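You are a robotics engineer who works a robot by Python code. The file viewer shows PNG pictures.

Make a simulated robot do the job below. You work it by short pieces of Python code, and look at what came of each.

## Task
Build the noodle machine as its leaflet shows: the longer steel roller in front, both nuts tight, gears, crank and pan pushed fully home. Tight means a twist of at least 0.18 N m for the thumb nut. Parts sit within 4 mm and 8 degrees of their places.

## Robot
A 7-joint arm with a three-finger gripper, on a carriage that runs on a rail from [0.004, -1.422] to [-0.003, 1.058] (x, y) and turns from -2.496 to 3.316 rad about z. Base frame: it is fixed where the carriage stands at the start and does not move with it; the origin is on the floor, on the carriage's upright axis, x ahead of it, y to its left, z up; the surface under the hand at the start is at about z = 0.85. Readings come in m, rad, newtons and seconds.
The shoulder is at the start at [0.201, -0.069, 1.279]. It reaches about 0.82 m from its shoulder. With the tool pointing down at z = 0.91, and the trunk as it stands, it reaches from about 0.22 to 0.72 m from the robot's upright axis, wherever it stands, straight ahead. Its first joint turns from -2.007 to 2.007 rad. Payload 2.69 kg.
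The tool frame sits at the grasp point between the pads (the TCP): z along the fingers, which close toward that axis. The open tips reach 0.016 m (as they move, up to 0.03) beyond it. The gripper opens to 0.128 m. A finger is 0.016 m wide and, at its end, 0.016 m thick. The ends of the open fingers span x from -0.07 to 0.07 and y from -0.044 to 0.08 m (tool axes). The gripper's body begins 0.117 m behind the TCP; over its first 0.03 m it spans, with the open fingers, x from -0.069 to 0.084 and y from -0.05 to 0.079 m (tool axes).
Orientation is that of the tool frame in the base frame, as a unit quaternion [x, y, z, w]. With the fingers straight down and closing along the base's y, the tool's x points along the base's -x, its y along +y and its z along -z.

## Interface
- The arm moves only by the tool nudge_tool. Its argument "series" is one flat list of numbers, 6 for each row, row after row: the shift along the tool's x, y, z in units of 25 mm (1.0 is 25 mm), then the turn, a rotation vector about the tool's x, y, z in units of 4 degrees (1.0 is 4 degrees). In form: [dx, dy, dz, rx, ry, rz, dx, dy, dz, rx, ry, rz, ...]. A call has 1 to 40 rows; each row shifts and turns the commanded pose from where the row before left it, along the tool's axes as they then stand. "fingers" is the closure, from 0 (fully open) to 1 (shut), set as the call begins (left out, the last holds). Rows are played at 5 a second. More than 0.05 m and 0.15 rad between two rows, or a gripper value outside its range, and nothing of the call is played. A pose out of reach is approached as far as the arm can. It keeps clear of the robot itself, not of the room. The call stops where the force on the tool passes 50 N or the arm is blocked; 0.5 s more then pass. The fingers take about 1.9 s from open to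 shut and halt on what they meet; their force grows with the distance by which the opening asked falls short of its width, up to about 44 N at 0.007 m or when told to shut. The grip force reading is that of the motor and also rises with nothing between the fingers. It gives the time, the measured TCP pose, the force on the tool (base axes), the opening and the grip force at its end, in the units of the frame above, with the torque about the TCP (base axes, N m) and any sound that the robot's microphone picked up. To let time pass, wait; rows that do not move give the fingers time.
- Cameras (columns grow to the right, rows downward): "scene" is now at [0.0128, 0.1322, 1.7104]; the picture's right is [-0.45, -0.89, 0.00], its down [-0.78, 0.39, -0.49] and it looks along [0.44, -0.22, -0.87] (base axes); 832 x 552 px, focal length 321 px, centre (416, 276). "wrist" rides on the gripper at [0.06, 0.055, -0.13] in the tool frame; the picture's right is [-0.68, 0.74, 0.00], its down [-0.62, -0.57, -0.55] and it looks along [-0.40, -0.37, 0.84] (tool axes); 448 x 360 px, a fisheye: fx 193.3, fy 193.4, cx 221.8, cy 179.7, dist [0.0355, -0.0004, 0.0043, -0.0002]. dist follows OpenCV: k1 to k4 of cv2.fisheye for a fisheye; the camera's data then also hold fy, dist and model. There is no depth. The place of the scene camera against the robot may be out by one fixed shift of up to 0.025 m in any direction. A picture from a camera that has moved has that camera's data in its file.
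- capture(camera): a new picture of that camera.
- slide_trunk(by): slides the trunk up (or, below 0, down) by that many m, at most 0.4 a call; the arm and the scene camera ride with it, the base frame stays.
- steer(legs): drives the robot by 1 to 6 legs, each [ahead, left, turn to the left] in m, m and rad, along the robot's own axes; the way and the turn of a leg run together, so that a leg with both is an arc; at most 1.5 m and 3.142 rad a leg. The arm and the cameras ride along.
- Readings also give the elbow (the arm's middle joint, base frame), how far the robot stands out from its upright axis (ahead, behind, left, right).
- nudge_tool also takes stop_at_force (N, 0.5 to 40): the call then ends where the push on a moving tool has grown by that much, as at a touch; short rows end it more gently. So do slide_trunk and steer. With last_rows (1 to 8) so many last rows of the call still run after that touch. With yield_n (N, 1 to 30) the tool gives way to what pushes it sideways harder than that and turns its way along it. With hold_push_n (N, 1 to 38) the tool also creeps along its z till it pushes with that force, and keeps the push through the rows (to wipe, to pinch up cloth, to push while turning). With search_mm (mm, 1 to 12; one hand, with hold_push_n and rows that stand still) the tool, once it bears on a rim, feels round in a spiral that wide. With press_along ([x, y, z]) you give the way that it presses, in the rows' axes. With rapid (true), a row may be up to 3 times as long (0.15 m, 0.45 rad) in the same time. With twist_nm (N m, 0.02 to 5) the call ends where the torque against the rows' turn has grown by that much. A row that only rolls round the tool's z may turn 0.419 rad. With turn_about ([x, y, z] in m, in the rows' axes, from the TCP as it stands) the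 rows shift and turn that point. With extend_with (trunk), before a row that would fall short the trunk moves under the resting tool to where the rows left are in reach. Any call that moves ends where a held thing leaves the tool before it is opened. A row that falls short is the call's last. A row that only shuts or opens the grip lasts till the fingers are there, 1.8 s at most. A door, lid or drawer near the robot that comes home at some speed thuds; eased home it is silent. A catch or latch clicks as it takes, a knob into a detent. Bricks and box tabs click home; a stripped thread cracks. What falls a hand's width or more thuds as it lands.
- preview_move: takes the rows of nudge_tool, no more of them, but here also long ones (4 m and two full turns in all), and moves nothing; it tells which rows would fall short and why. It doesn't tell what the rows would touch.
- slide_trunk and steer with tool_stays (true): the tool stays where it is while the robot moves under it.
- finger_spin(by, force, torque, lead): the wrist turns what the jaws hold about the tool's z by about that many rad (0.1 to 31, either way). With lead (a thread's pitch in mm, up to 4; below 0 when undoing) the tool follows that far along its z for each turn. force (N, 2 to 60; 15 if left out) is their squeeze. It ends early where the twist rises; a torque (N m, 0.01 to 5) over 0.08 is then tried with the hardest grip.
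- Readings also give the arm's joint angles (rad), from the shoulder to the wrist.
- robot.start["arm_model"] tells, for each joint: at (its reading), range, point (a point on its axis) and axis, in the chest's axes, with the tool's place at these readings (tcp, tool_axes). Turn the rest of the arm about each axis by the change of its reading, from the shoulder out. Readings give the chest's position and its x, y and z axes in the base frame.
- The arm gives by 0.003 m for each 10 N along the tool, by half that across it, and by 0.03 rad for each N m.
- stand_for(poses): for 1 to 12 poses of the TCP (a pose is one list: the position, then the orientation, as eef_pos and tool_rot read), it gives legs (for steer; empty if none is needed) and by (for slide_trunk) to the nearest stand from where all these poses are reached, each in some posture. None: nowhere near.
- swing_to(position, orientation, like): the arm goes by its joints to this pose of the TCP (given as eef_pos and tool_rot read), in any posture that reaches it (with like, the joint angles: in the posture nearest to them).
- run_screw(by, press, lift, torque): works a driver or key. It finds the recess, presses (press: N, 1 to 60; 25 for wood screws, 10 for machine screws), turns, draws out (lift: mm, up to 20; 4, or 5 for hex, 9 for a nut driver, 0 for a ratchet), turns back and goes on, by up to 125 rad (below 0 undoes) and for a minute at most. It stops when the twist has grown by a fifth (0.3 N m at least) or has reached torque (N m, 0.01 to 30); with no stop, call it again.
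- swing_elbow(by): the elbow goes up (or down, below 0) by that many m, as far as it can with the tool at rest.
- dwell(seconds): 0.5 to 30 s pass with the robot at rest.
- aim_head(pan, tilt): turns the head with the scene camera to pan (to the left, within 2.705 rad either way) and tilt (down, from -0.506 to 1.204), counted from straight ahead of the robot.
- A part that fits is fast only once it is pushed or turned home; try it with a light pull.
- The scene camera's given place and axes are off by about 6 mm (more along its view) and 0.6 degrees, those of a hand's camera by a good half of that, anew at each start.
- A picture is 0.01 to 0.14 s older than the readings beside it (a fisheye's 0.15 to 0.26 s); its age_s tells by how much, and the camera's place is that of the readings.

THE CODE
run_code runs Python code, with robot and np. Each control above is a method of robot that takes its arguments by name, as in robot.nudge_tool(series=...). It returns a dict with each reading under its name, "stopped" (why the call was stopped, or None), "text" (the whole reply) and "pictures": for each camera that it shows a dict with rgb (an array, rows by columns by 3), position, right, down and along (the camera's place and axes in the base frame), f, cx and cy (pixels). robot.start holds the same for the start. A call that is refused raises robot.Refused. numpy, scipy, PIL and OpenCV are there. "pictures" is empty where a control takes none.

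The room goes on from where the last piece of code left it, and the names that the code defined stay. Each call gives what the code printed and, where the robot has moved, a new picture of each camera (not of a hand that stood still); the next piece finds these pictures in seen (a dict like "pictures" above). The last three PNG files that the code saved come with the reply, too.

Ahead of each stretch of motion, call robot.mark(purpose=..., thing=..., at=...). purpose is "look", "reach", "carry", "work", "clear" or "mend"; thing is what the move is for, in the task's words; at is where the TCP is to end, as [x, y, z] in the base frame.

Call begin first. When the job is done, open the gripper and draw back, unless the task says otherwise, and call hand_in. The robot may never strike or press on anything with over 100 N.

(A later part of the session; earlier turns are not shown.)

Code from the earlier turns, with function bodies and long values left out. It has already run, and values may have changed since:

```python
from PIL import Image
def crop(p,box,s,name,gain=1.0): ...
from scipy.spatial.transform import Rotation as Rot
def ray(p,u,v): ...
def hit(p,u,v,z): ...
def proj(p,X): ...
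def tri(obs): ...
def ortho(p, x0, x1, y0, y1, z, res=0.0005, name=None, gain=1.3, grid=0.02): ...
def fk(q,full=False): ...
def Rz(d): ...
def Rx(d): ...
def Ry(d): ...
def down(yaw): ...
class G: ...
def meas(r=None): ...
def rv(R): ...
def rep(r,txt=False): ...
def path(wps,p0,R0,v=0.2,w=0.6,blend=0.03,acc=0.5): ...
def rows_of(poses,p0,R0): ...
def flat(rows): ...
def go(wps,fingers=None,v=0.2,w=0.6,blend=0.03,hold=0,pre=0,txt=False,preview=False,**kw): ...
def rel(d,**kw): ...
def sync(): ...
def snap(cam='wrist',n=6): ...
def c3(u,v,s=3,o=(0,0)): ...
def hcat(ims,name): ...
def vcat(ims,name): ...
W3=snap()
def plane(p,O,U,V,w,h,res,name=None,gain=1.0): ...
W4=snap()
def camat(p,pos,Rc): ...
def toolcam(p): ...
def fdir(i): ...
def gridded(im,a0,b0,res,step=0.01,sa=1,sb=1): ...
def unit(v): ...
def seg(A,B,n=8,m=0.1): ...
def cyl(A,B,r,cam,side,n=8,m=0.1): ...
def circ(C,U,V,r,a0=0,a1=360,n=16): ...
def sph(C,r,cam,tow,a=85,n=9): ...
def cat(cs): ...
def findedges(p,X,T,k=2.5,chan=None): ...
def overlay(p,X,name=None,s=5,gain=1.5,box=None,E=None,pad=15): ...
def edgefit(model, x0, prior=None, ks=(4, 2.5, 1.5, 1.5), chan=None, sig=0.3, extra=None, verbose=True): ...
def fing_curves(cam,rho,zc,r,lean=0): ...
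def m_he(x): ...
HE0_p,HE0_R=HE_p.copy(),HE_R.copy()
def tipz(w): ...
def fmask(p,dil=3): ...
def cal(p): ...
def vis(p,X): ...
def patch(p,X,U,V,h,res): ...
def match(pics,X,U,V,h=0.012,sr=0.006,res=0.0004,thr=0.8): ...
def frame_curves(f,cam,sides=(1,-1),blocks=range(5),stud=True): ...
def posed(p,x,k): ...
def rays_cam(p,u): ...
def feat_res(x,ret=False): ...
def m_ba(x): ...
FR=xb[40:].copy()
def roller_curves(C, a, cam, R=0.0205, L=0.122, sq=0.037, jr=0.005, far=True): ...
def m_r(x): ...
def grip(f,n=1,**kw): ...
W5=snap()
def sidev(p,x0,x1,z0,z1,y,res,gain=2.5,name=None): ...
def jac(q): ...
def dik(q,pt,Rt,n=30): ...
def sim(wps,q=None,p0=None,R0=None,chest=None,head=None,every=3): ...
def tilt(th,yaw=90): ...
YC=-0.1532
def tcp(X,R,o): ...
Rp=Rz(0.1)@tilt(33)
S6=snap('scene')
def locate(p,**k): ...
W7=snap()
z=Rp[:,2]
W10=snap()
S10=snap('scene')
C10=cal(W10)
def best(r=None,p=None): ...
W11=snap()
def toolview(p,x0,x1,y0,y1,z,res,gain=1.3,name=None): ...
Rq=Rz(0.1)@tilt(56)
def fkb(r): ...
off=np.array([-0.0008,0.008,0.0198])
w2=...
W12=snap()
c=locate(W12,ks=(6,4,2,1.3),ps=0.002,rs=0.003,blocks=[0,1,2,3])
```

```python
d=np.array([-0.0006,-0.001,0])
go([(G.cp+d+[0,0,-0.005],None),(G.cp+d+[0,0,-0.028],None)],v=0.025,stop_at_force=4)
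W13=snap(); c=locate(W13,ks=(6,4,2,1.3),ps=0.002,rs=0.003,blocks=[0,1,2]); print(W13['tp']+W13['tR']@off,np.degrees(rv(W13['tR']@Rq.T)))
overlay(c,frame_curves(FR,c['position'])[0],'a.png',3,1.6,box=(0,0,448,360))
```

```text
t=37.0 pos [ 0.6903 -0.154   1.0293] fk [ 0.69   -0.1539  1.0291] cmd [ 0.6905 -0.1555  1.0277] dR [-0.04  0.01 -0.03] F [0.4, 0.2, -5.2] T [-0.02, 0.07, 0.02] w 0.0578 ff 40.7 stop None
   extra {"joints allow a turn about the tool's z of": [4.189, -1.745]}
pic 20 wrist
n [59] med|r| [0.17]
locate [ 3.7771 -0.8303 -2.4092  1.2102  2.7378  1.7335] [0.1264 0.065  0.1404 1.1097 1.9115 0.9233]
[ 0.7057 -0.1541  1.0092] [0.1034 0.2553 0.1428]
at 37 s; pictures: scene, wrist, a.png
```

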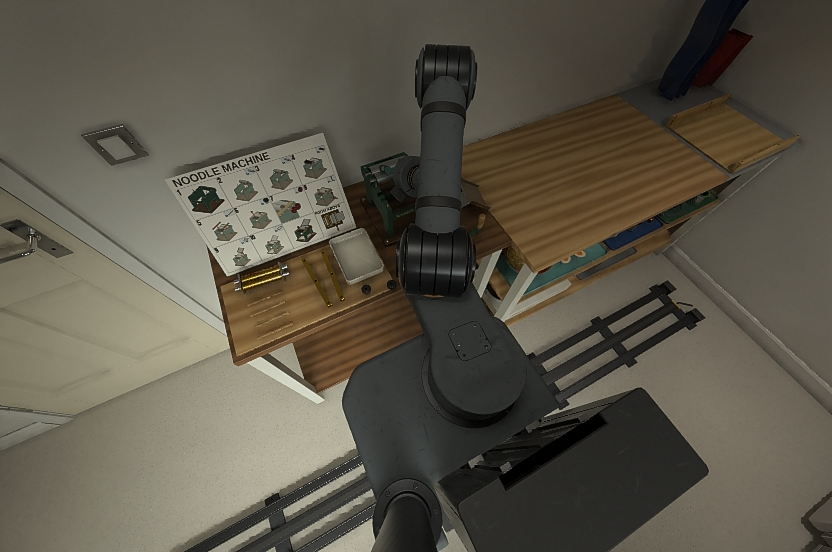

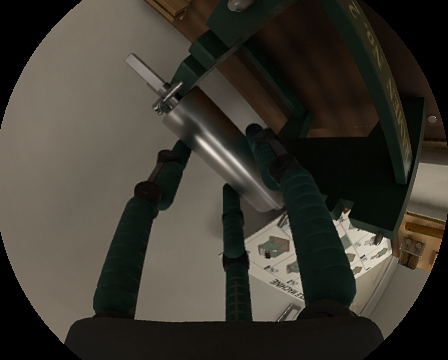

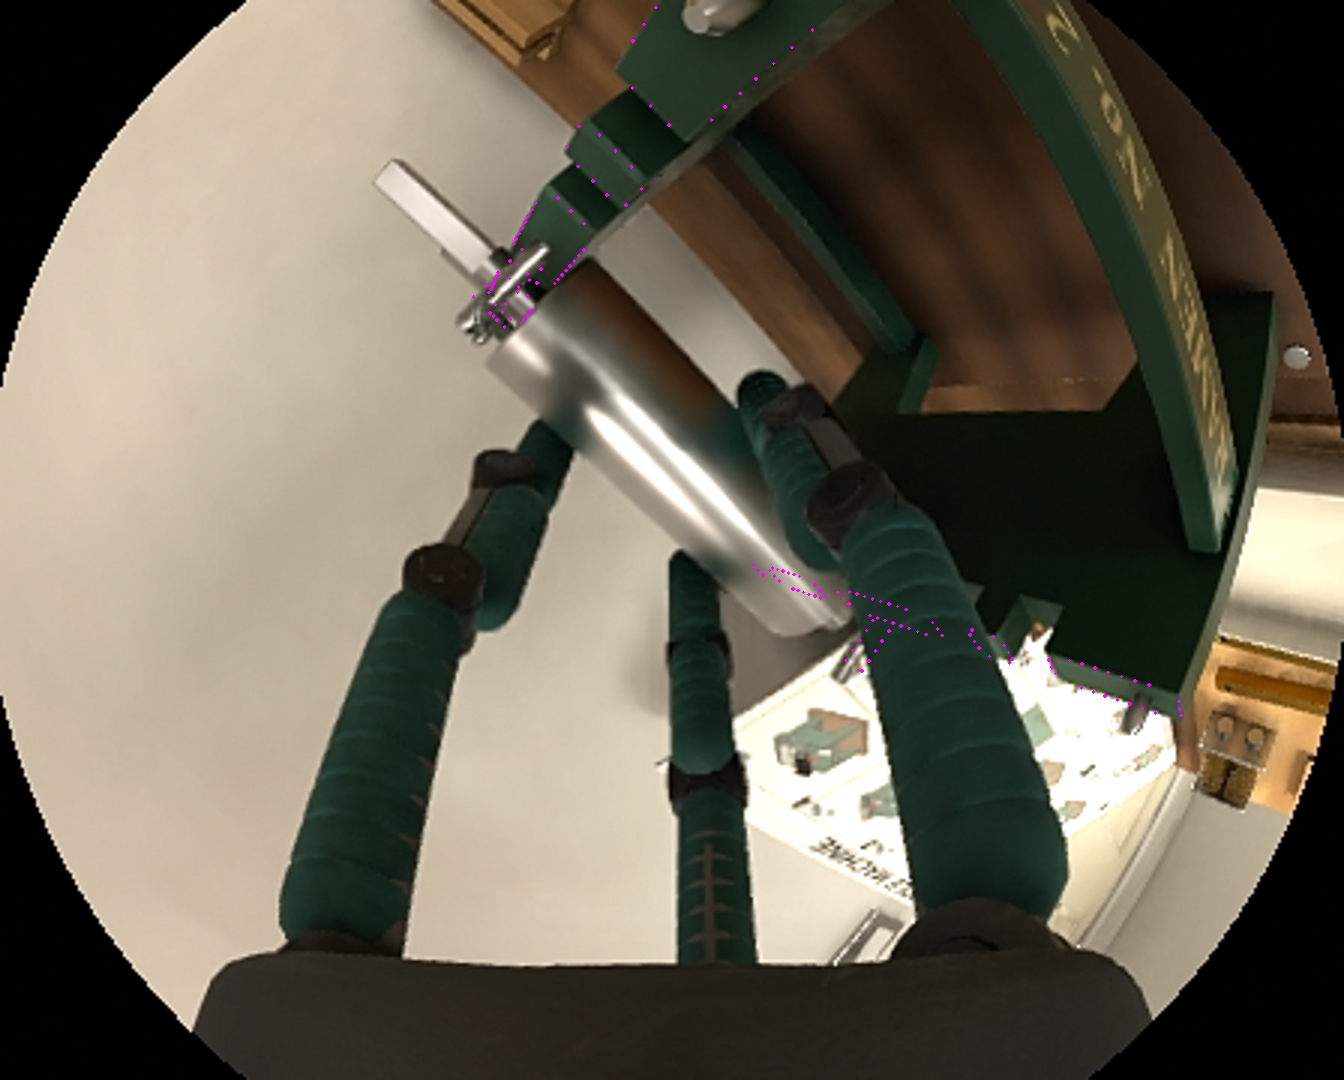

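```python
go([(G.cp+[0.0002,0.0002,-0.015],None)],v=0.012,stop_at_force=6,hold=2)
W14=snap(); c=locate(W14,ks=(6,4,2,1.3),ps=0.002,rs=0.003,blocks=[0,1,2]); print(W14['tp']+W14['tR']@off,np.degrees(rv(W14['tR']@Rq.T)))
overlay(c,frame_curves(FR,c['position'],stud=False)[0],'a.png',3,1.6,box=(0,0,448,360))
vcat([ortho(cal(p),0.58,0.665,0.23,0.42,0.8785,0.0002,None,1.5,0.01) for p in (W3,W4,W11)],'b.png')
def yz(p,x0,x1,z0,z1,y,res,gain=1.5): return sidev(p,x0,x1,z0,z1,y,res,gain)
hcat([yz(cal(p),0.575,0.645,0.845,0.915,0.262,0.0002) for p in (W3,W7,W12,W13)],'c.png')
```

```text
t=38.2 pos [ 0.6929 -0.155   1.0245] fk [ 0.6907 -0.1556  1.0243] cmd [ 0.6907 -0.1553  1.0127] dR [-0.15 -0.17  0.19] F [2.8, -0.6, -4.1] T [-0.04, 0.01, 0.01] w 0.0578 ff 40.1 stop stopped in row 4: the force on the tool changed by as much as was asked; the commanded pose now lies on the row's line, as far along as the tool got
   extra {"joints allow a turn about the tool's z of": [4.189, -1.571], 'stopped in row 4': "the force on the tool changed by as much as was asked; the commanded pose now lies on the row's line, as far along as the tool got"}
pic 21 wrist
n [50] med|r| [0.16]
locate [ 3.8565  0.3849 -2.1853  5.1801  4.2711  5.3997] [0.1242 0.0667 0.1339 1.1611 1.7887 1.0957]
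[ 0.7072 -0.154   1.0044] [0.2176 0.1034 0.457 ]
at 38 s; pictures: scene, wrist, a.png, b.png, c.png
```

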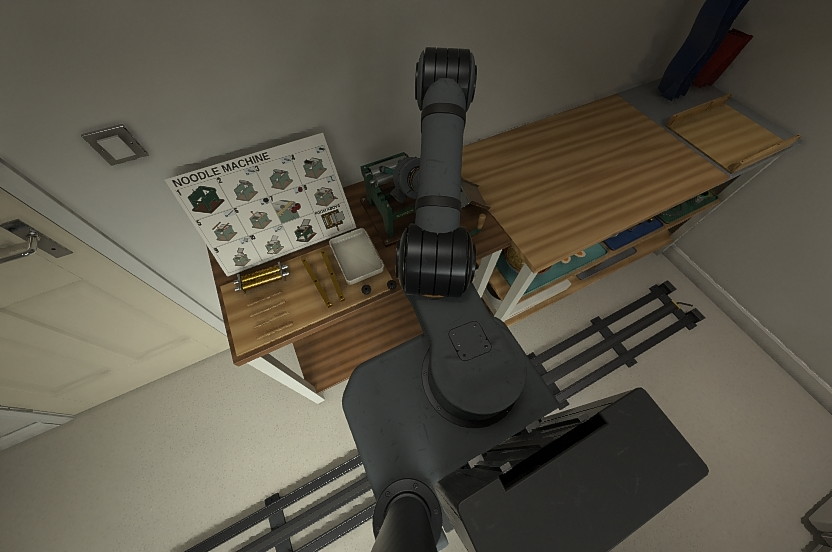

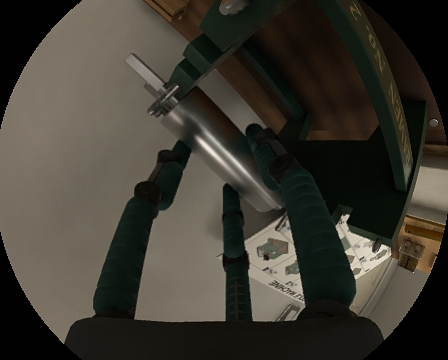

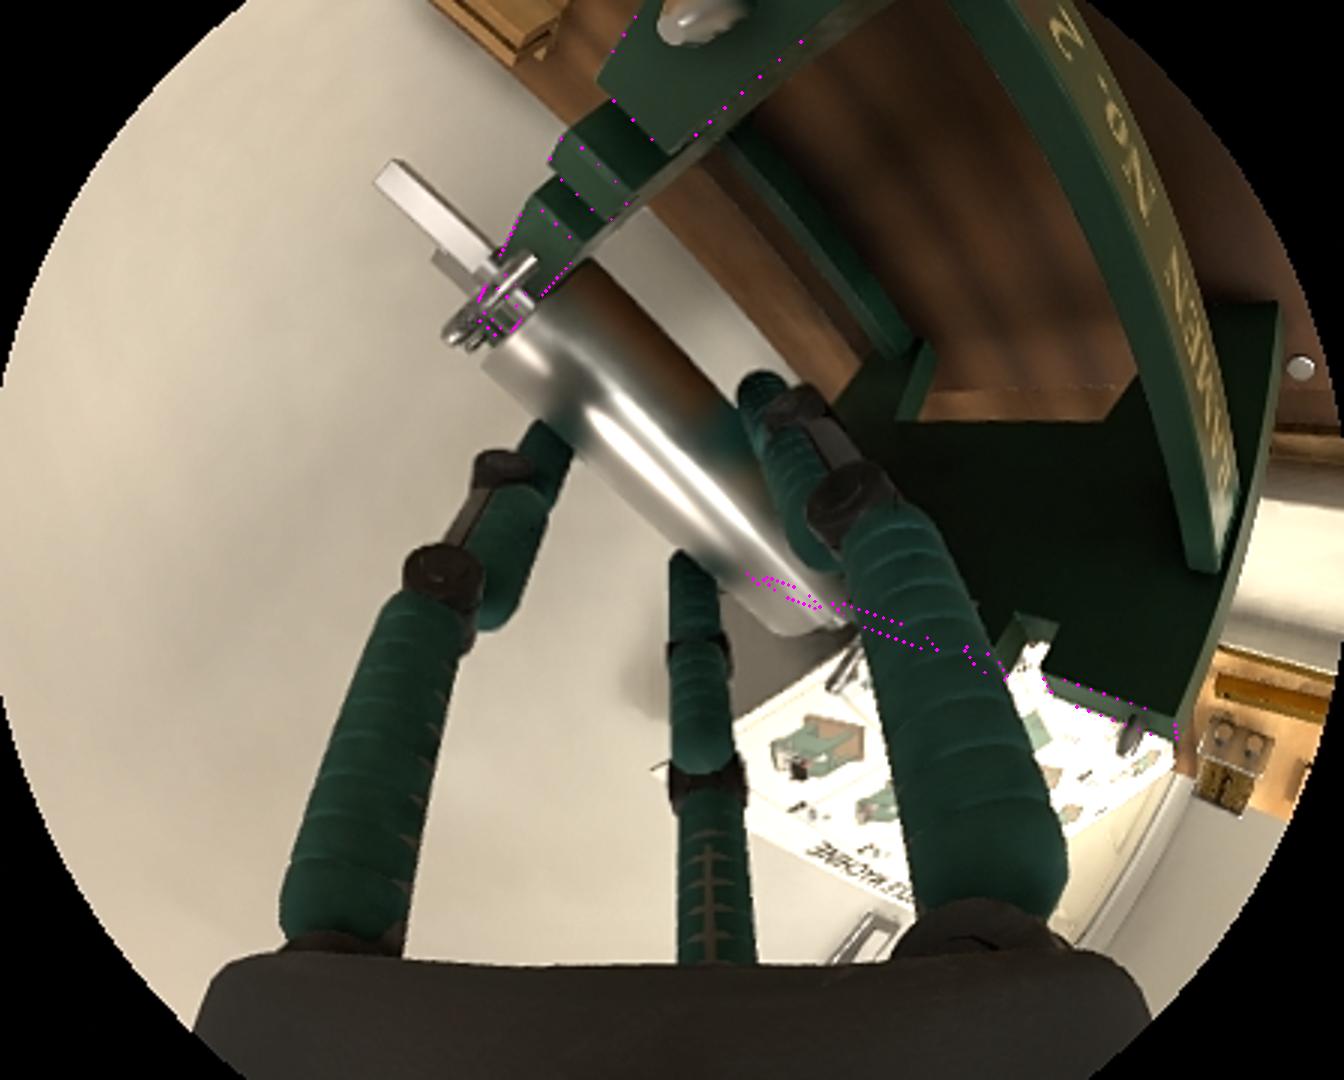

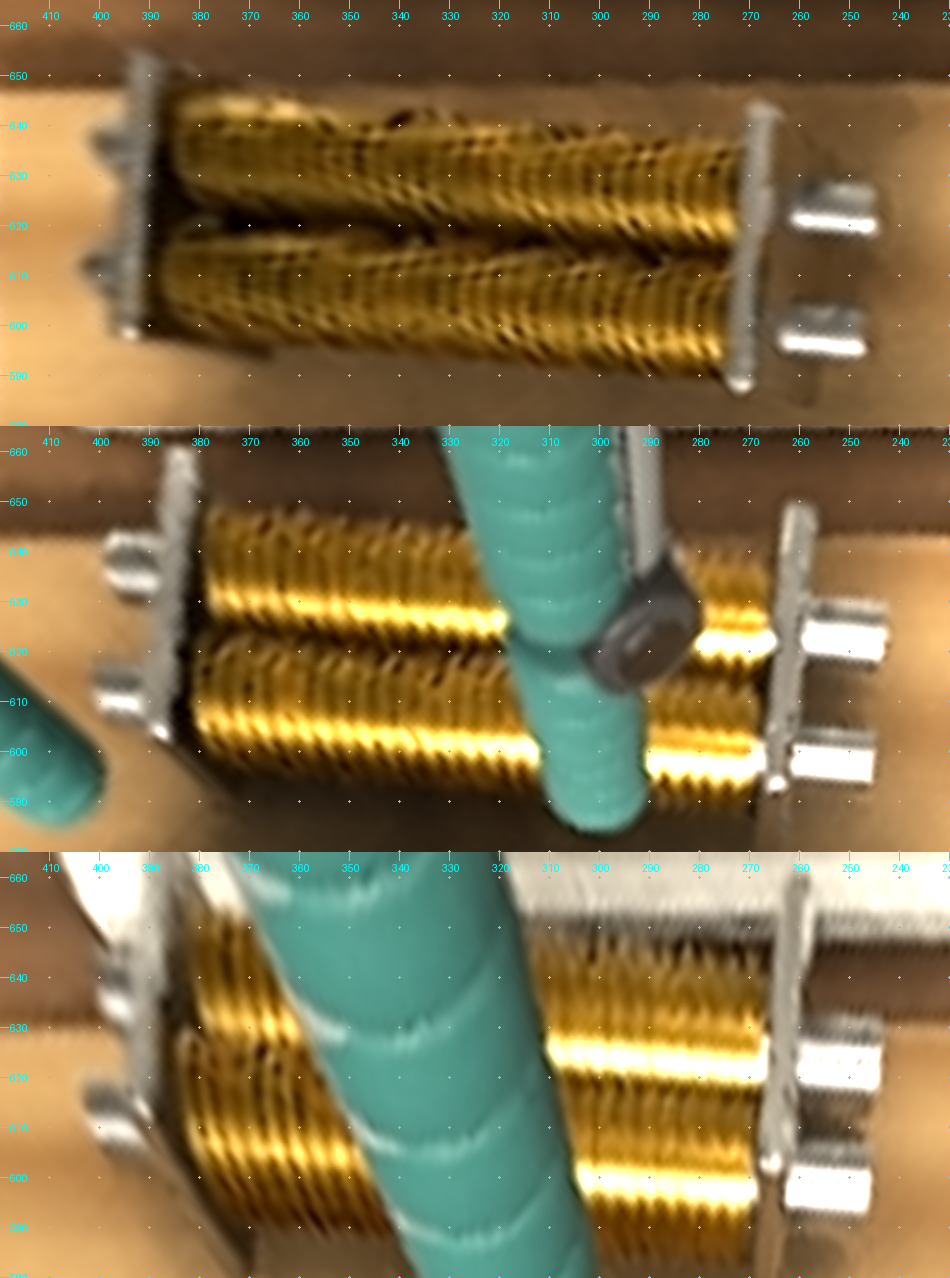

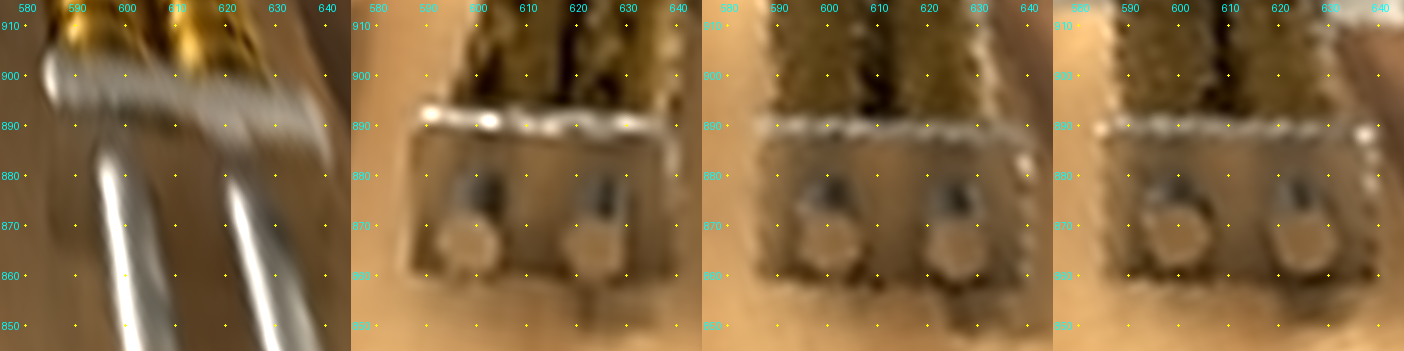

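```python
go([(G.cp+[0.0008,0,-0.001],None),(G.cp+[0.0008,0,-0.010],None)],v=0.012,stop_at_force=7,hold=2)
W14=snap(); c=locate(W14,ks=(6,4,2,1.3),ps=0.002,rs=0.003,blocks=[0,1,2]); print(W14['tp']+W14['tR']@off,np.degrees(rv(W14['tR']@Rq.T)))
overlay(c,frame_curves(FR,c['position'],stud=False)[0],'a.png',3,1.6,box=(0,0,448,360))
```

```text
t=40.1 pos [ 0.6917 -0.1552  1.0178] fk [ 0.6919 -0.1543  1.0187] cmd [ 0.6937 -0.155   1.0145] dR [-0.01 -0.39  0.26] F [-1.0, 0.8, -2.4] T [-0.02, 0.01, 0.02] w 0.0578 ff 40.7 stop stopped in row 7: the force on the tool changed by as much as was asked; the commanded pose now lies on the row's line, as far along as the tool got
   extra {'mean force': [1.77, 1.68, 3.01], "joints allow a turn about the tool's z of": [4.189, -1.745], 'stopped in row 7': "the force on the tool changed by as much as was asked; the commanded pose now lies on the row's line, as far along as the tool got"}
pic 22 wrist
n [56] med|r| [0.16]
locate [ 4.2233  0.0304 -2.5774 -1.1375  4.8816  1.5427] [0.1733 0.0685 0.1255 0.8991 1.5377 0.867 ]
[ 0.7077 -0.1536  0.9984] [-0.0482 -0.0875  0.3446]
at 40 s; pictures: scene, wrist, a.png
```

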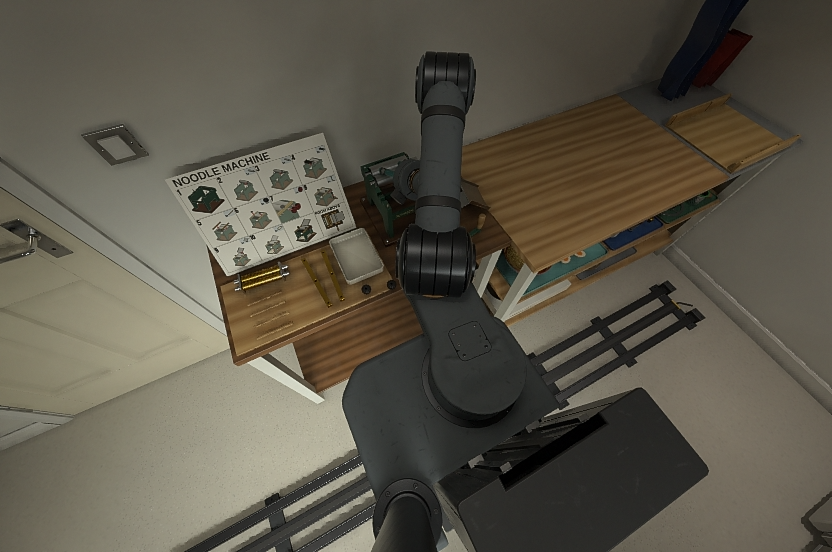

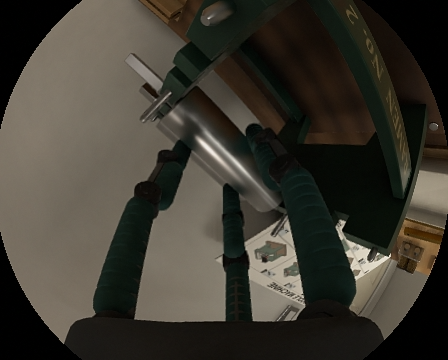

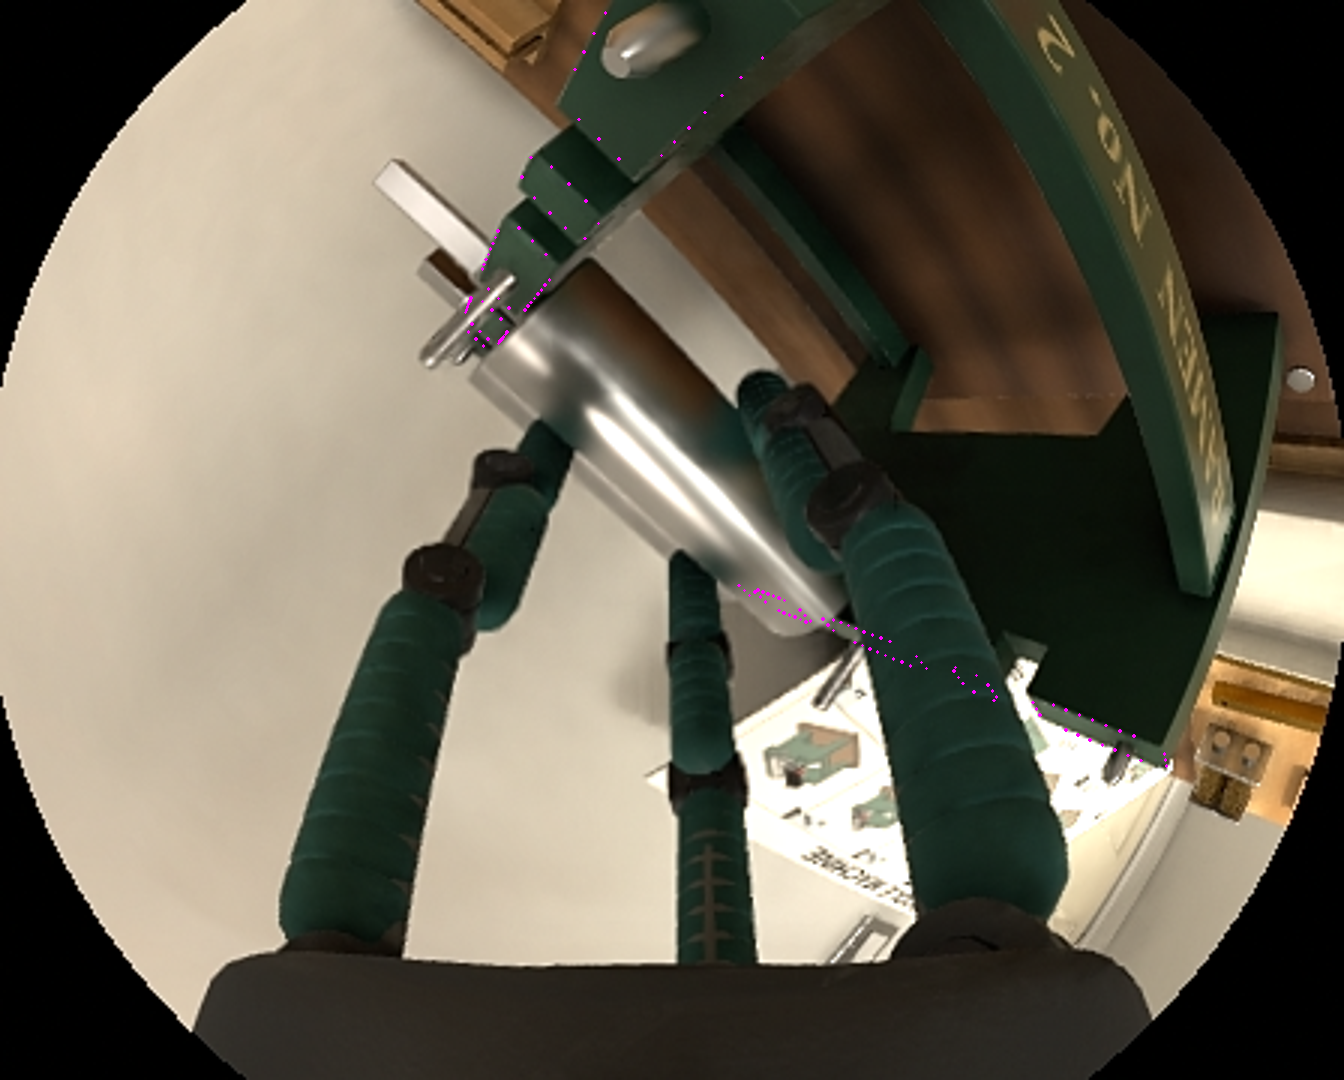

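```python
G.cp=best()[0]; z=Rq[:,2]
wps=[(G.cp-z*0.035,Rq),((0.66,YC,1.10),Rq),((0.665,-0.04,1.105),tilt(48)),((0.61,0.01,1.085),tilt(15)),((0.622,0.30,0.98),down(85)),((0.6272,0.3236,0.935),down(85))]
go(wps,preview=True,blend=0.04); q=sim(wps+[((0.6272,0.3236,0.892),down(85))])
robot.mark(purpose='clear',thing='longer steel roller',at=[0.66,YC,1.10])
grip(0.3,1)
robot.mark(purpose='reach',thing='cutter rollers',at=[0.627,0.324,0.892])
go(wps,blend=0.04,w=0.5,v=0.18)
W15=snap(); S15=snap('scene'); C15=cal(W15); print(W15['tp'],np.degrees(rv(W15['tR']@G.cR.T)),G.r['joint angles'],G.r['chest position'])
toolview(W15,-0.095,0.095,-0.03,0.05,W15['tp'][2]-0.8745,0.00014,1.4,'b.png')
crop(S15,(345,130,455,230),11,'a.png',2.2)
```

```text
22 every row is in reach
0 [ 0.684 -0.155  1.024] [ 0.09  0.45  1.03  2.22 -0.16 -1.26 -1.28] 0.0000
3 [ 0.661 -0.135  1.099] [ 0.08  0.44  0.71  2.44 -0.21 -1.12 -1.27] 0.0000
6 [ 0.659 -0.036  1.103] [-0.12  0.33  0.55  2.43 -0.07 -0.72 -1.32] 0.0000
9 [ 0.627 -0.005  1.091] [ 0.04 -0.05  0.46  2.23 -0.31  0.01 -1.26] 0.0000
12 [0.612 0.064 1.065] [ 0.1  -0.34  0.6   1.97 -0.25  0.42 -1.3 ] 0.0000
15 [0.617 0.173 1.026] [-0.09 -0.33  0.82  1.68 -0.26  0.63 -1.19] 0.0000
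18 [0.621 0.281 0.987] [-0.27 -0.26  1.11  1.19 -0.27  0.97 -1.2 ] 0.0000
21 [0.627 0.324 0.901] [-0.4  -0.16  1.48  0.73 -0.3   1.1  -1.22] 0.0000
22 [0.627 0.324 0.892] [-0.41 -0.15  1.51  0.69 -0.3   1.1  -1.22] 0.0000
t=41.0 pos [ 0.6918 -0.1552  1.0178] fk [ 0.6922 -0.1544  1.0183] cmd [ 0.6919 -0.1545  1.0184] dR [-0.01 -0.39  0.26] F [0.2, 0.2, 0.8] T [-0.02, -0.03, 0.0] w 0.0896 ff 0.2 stop None
   extra {'mean force': [0.02, -0.08, -0.7], "joints allow a turn about the tool's z of": [4.189, -1.745]}
t=46.2 pos [0.6247 0.3243 0.9347] fk [0.6249 0.3242 0.9334] cmd [0.6272 0.3236 0.935 ] dR [-0.17 -0.15  0.22] F [-0.5, -0.1, -0.1] T [0.01, 0.0, 0.01] w 0.0896 ff 0.0 stop None
   extra {"joints allow a turn about the tool's z of": [4.363, -1.745]}
pic 23 wrist
pic 24 scene
[0.6248 0.3243 0.9341] [-0.1086 -0.1033  0.2506] [-0.365, -0.206, 1.367, 0.836, -0.3, 1.1, -1.213] [-0.0002, -0.0012, 1.2989]
at 46 s; pictures: scene, wrist, b.png, a.png
```

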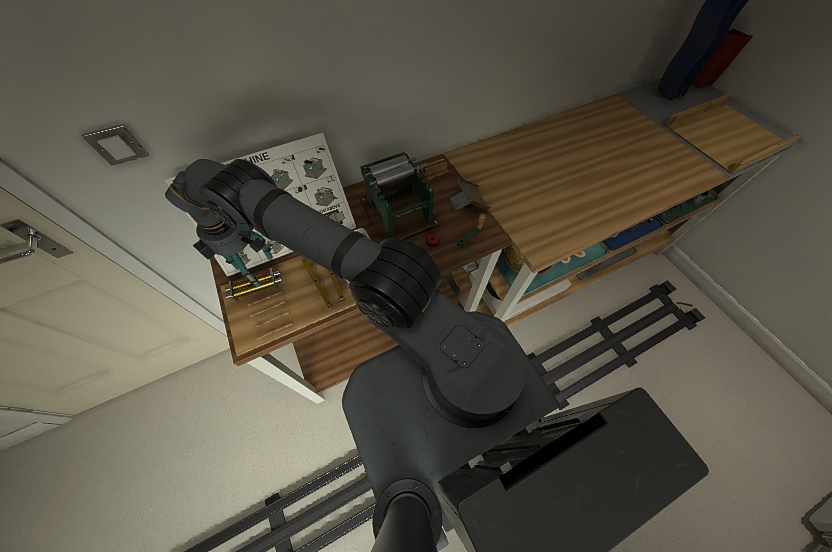

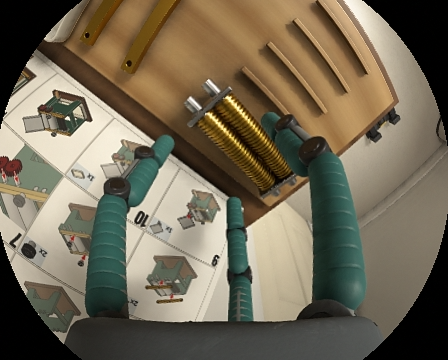

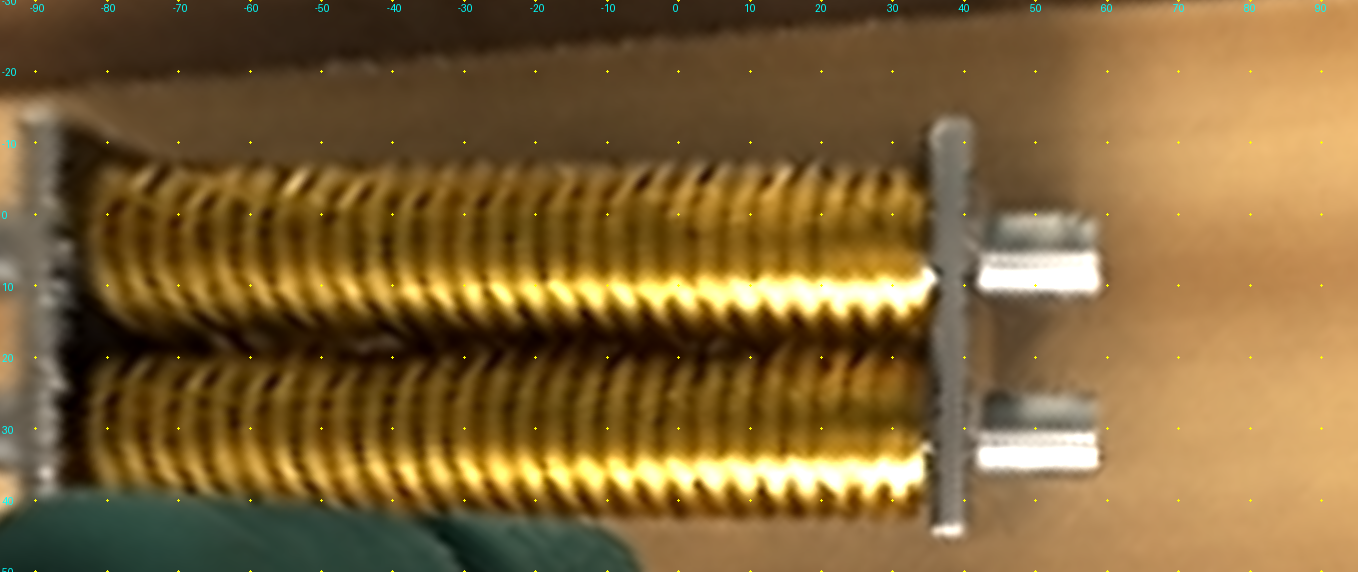

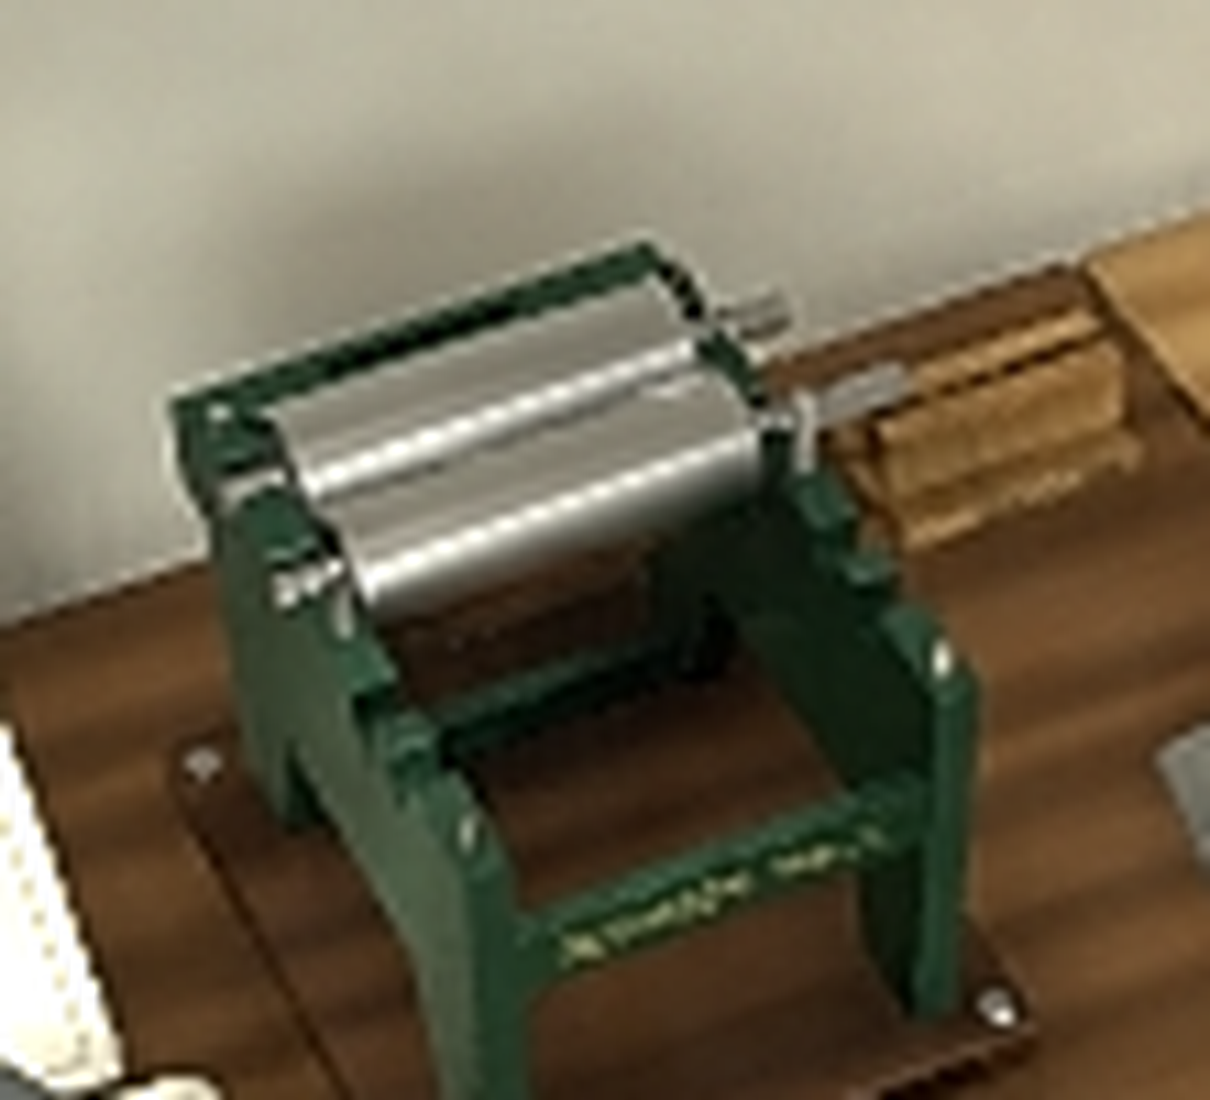

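```python
def cr(p,box,s,gain=1.5):
    im=Image.fromarray(np.clip(p['rgb'].astype(float)*gain,0,255).astype(np.uint8)).crop(box); return im.resize((int(im.width*s),int(im.height*s)),Image.LANCZOS)
vcat([cr(S6,(205,225,410,345),6),cr(S15,(205,225,410,345),6)],'a.png')
print(G.r['text'])
hcat([ortho(cal(p),0.50,0.70,0.10,0.44,0.8735,0.00045,None,1.3,0.02) for p in (W4,W15)],'b.png')
```

```text
time: 46.2
eef_pos: [0.6247, 0.3243, 0.9347]
tool_rot: [-0.677, 0.736, -0.002, 0.0]
ft_force: [-0.5, -0.1, -0.1]
torque: [0.01, 0.0, 0.01]
gripper_width: 0.0896
finger_force: 0.0
joint angles: [-0.365, -0.206, 1.367, 0.836, -0.3, 1.1, -1.213]
elbow: [0.4485, 0.2137, 1.3252]
joints allow a turn about the tool's z of: [4.363, -1.745]
trunk travel left (down, up): [-0.916, 0.074]
robot x, y, heading: [0.0006, 0.0015, 0.001]
stands out: [0.679, 0.218, 1.269, 1.632]
chest position: [-0.0002, -0.0012, 1.2989]
chest axes: [[1.0, 0.0, 0.0002], [0.0, 1.0, 0.0002], [-0.0002, -0.0002, 1.0]]
head pan, tilt: [-0.464, 1.054]
at 46 s; pictures: a.png, b.png
```

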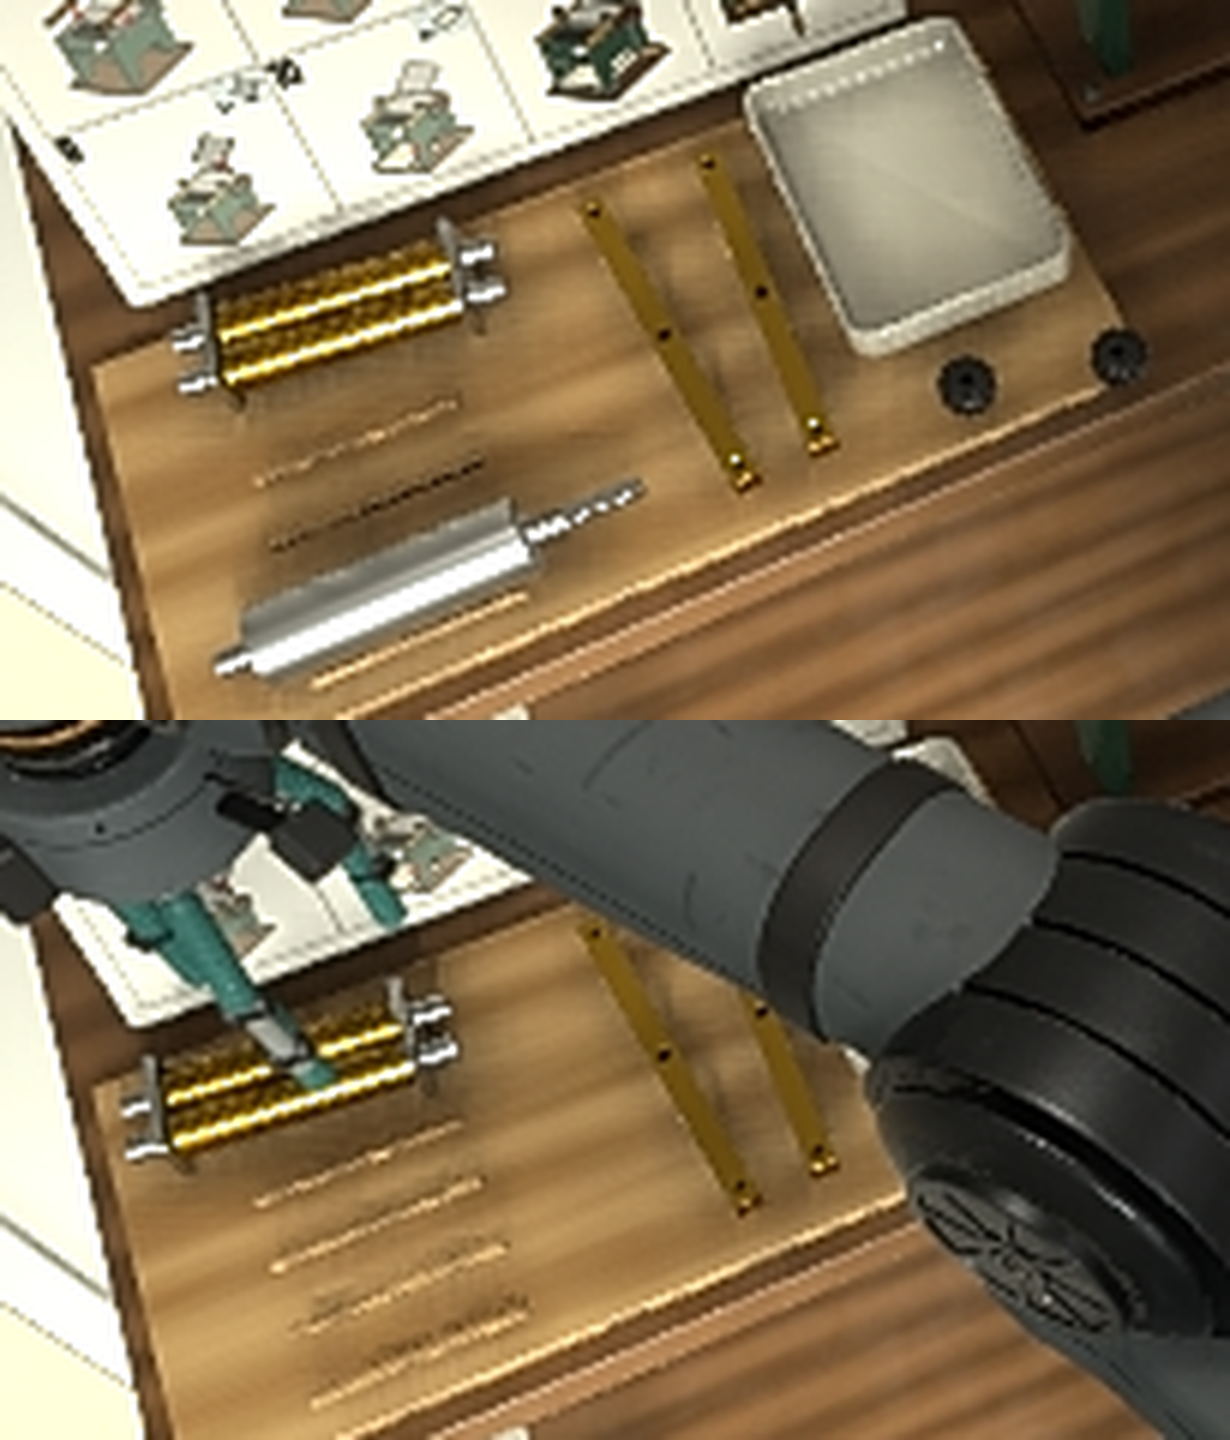

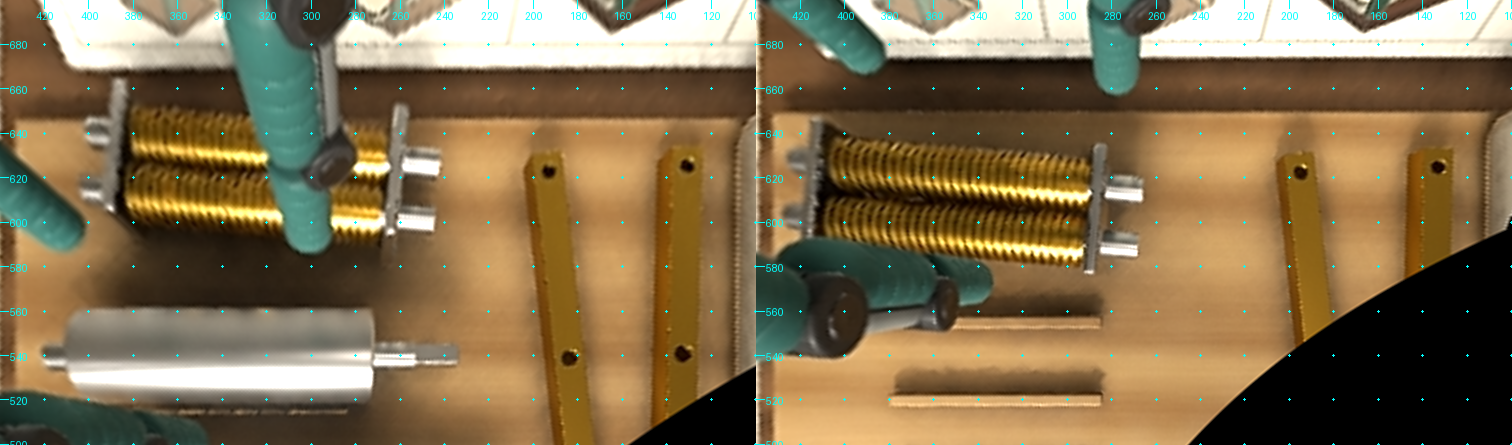

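```python
d=G.cR@np.array([-0.0193,0.0075,0])
robot.mark(purpose='reach',thing='cutter rollers',at=list(G.cp+d+[0,0,-0.0416]))
go([(G.cp+d+[0,0,-0.008],None),(G.cp+d+[0,0,-0.0416],None)],v=0.06,fingers=0.34,blend=0.008)
W16=snap(); toolview(W16,-0.095,0.095,-0.03,0.05,0.018,0.00014,1.4,'a.png')
```

```text
t=47.9 pos [0.6218 0.344  0.8938] fk [0.6202 0.3448 0.8927] cmd [0.6214 0.3435 0.8934] dR [ 0.47 -0.35  0.22] F [0.2, 1.3, 1.2] T [0.02, -0.02, -0.02] w 0.0849 ff 0.0 stop None
   extra {"joints allow a turn about the tool's z of": [4.363, -1.745]}
pic 25 wrist
at 48 s; pictures: scene, wrist, a.png
```

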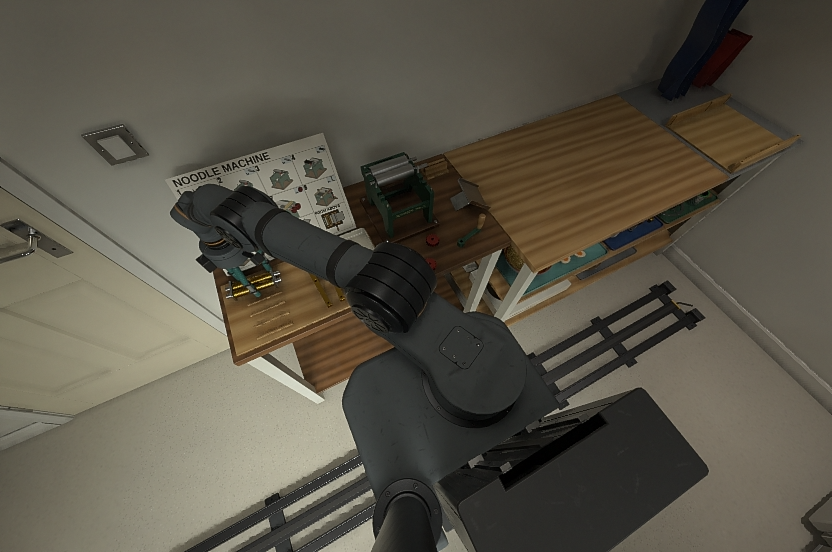

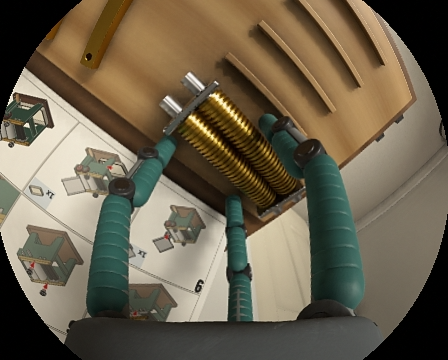

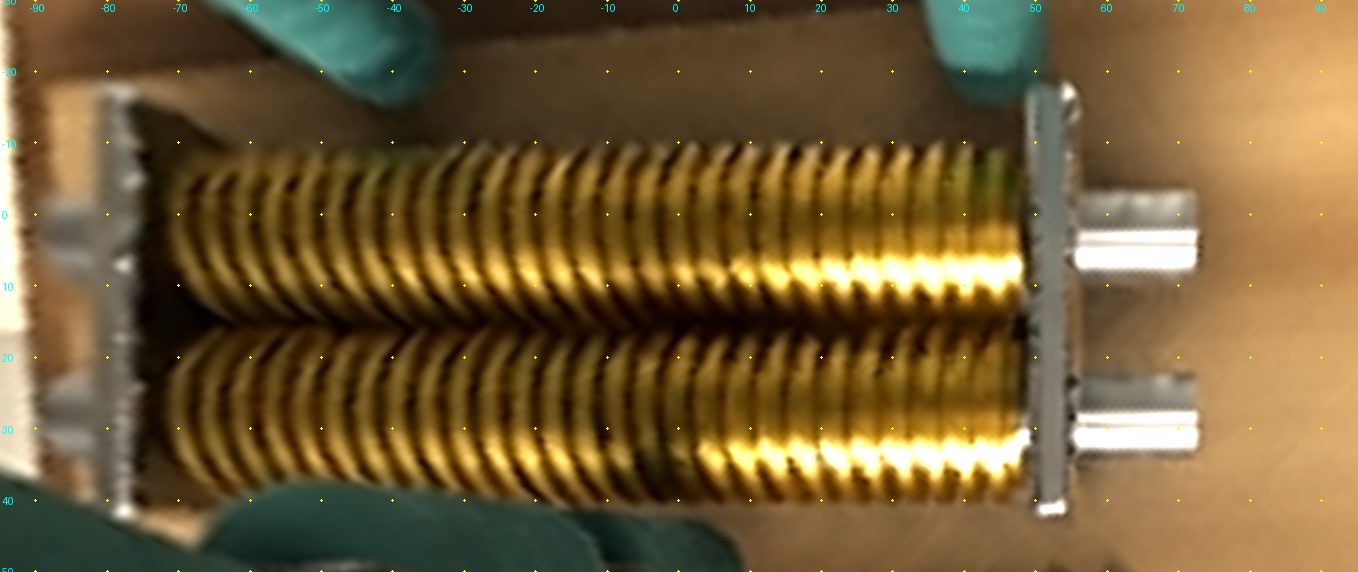

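```python
rep(robot.dwell(seconds=0.5))
W17=snap()
vcat([toolview(W17,-0.095,0.095,-0.03,0.05,0.018,0.00014,1.4),hcat([ortho(cal(p),0.50,0.70,0.17,0.45,0.8735,0.0004,None,1.3,0.02) for p in (W15,W17)],None)],'a.png')
```

```text
t=48.4 pos [0.6219 0.3439 0.8936] fk [0.6205 0.3433 0.8923] cmd [0.6214 0.3435 0.8934] dR [ 0.47 -0.35  0.22] F [-0.1, -0.4, 0.3] T [0.04, 0.01, -0.01] w 0.0849 ff 0.0 stop None
   extra {'mean force': [0.0, -0.01, 0.09]}
pic 26 wrist
at 48 s; pictures: scene, wrist, a.png
```

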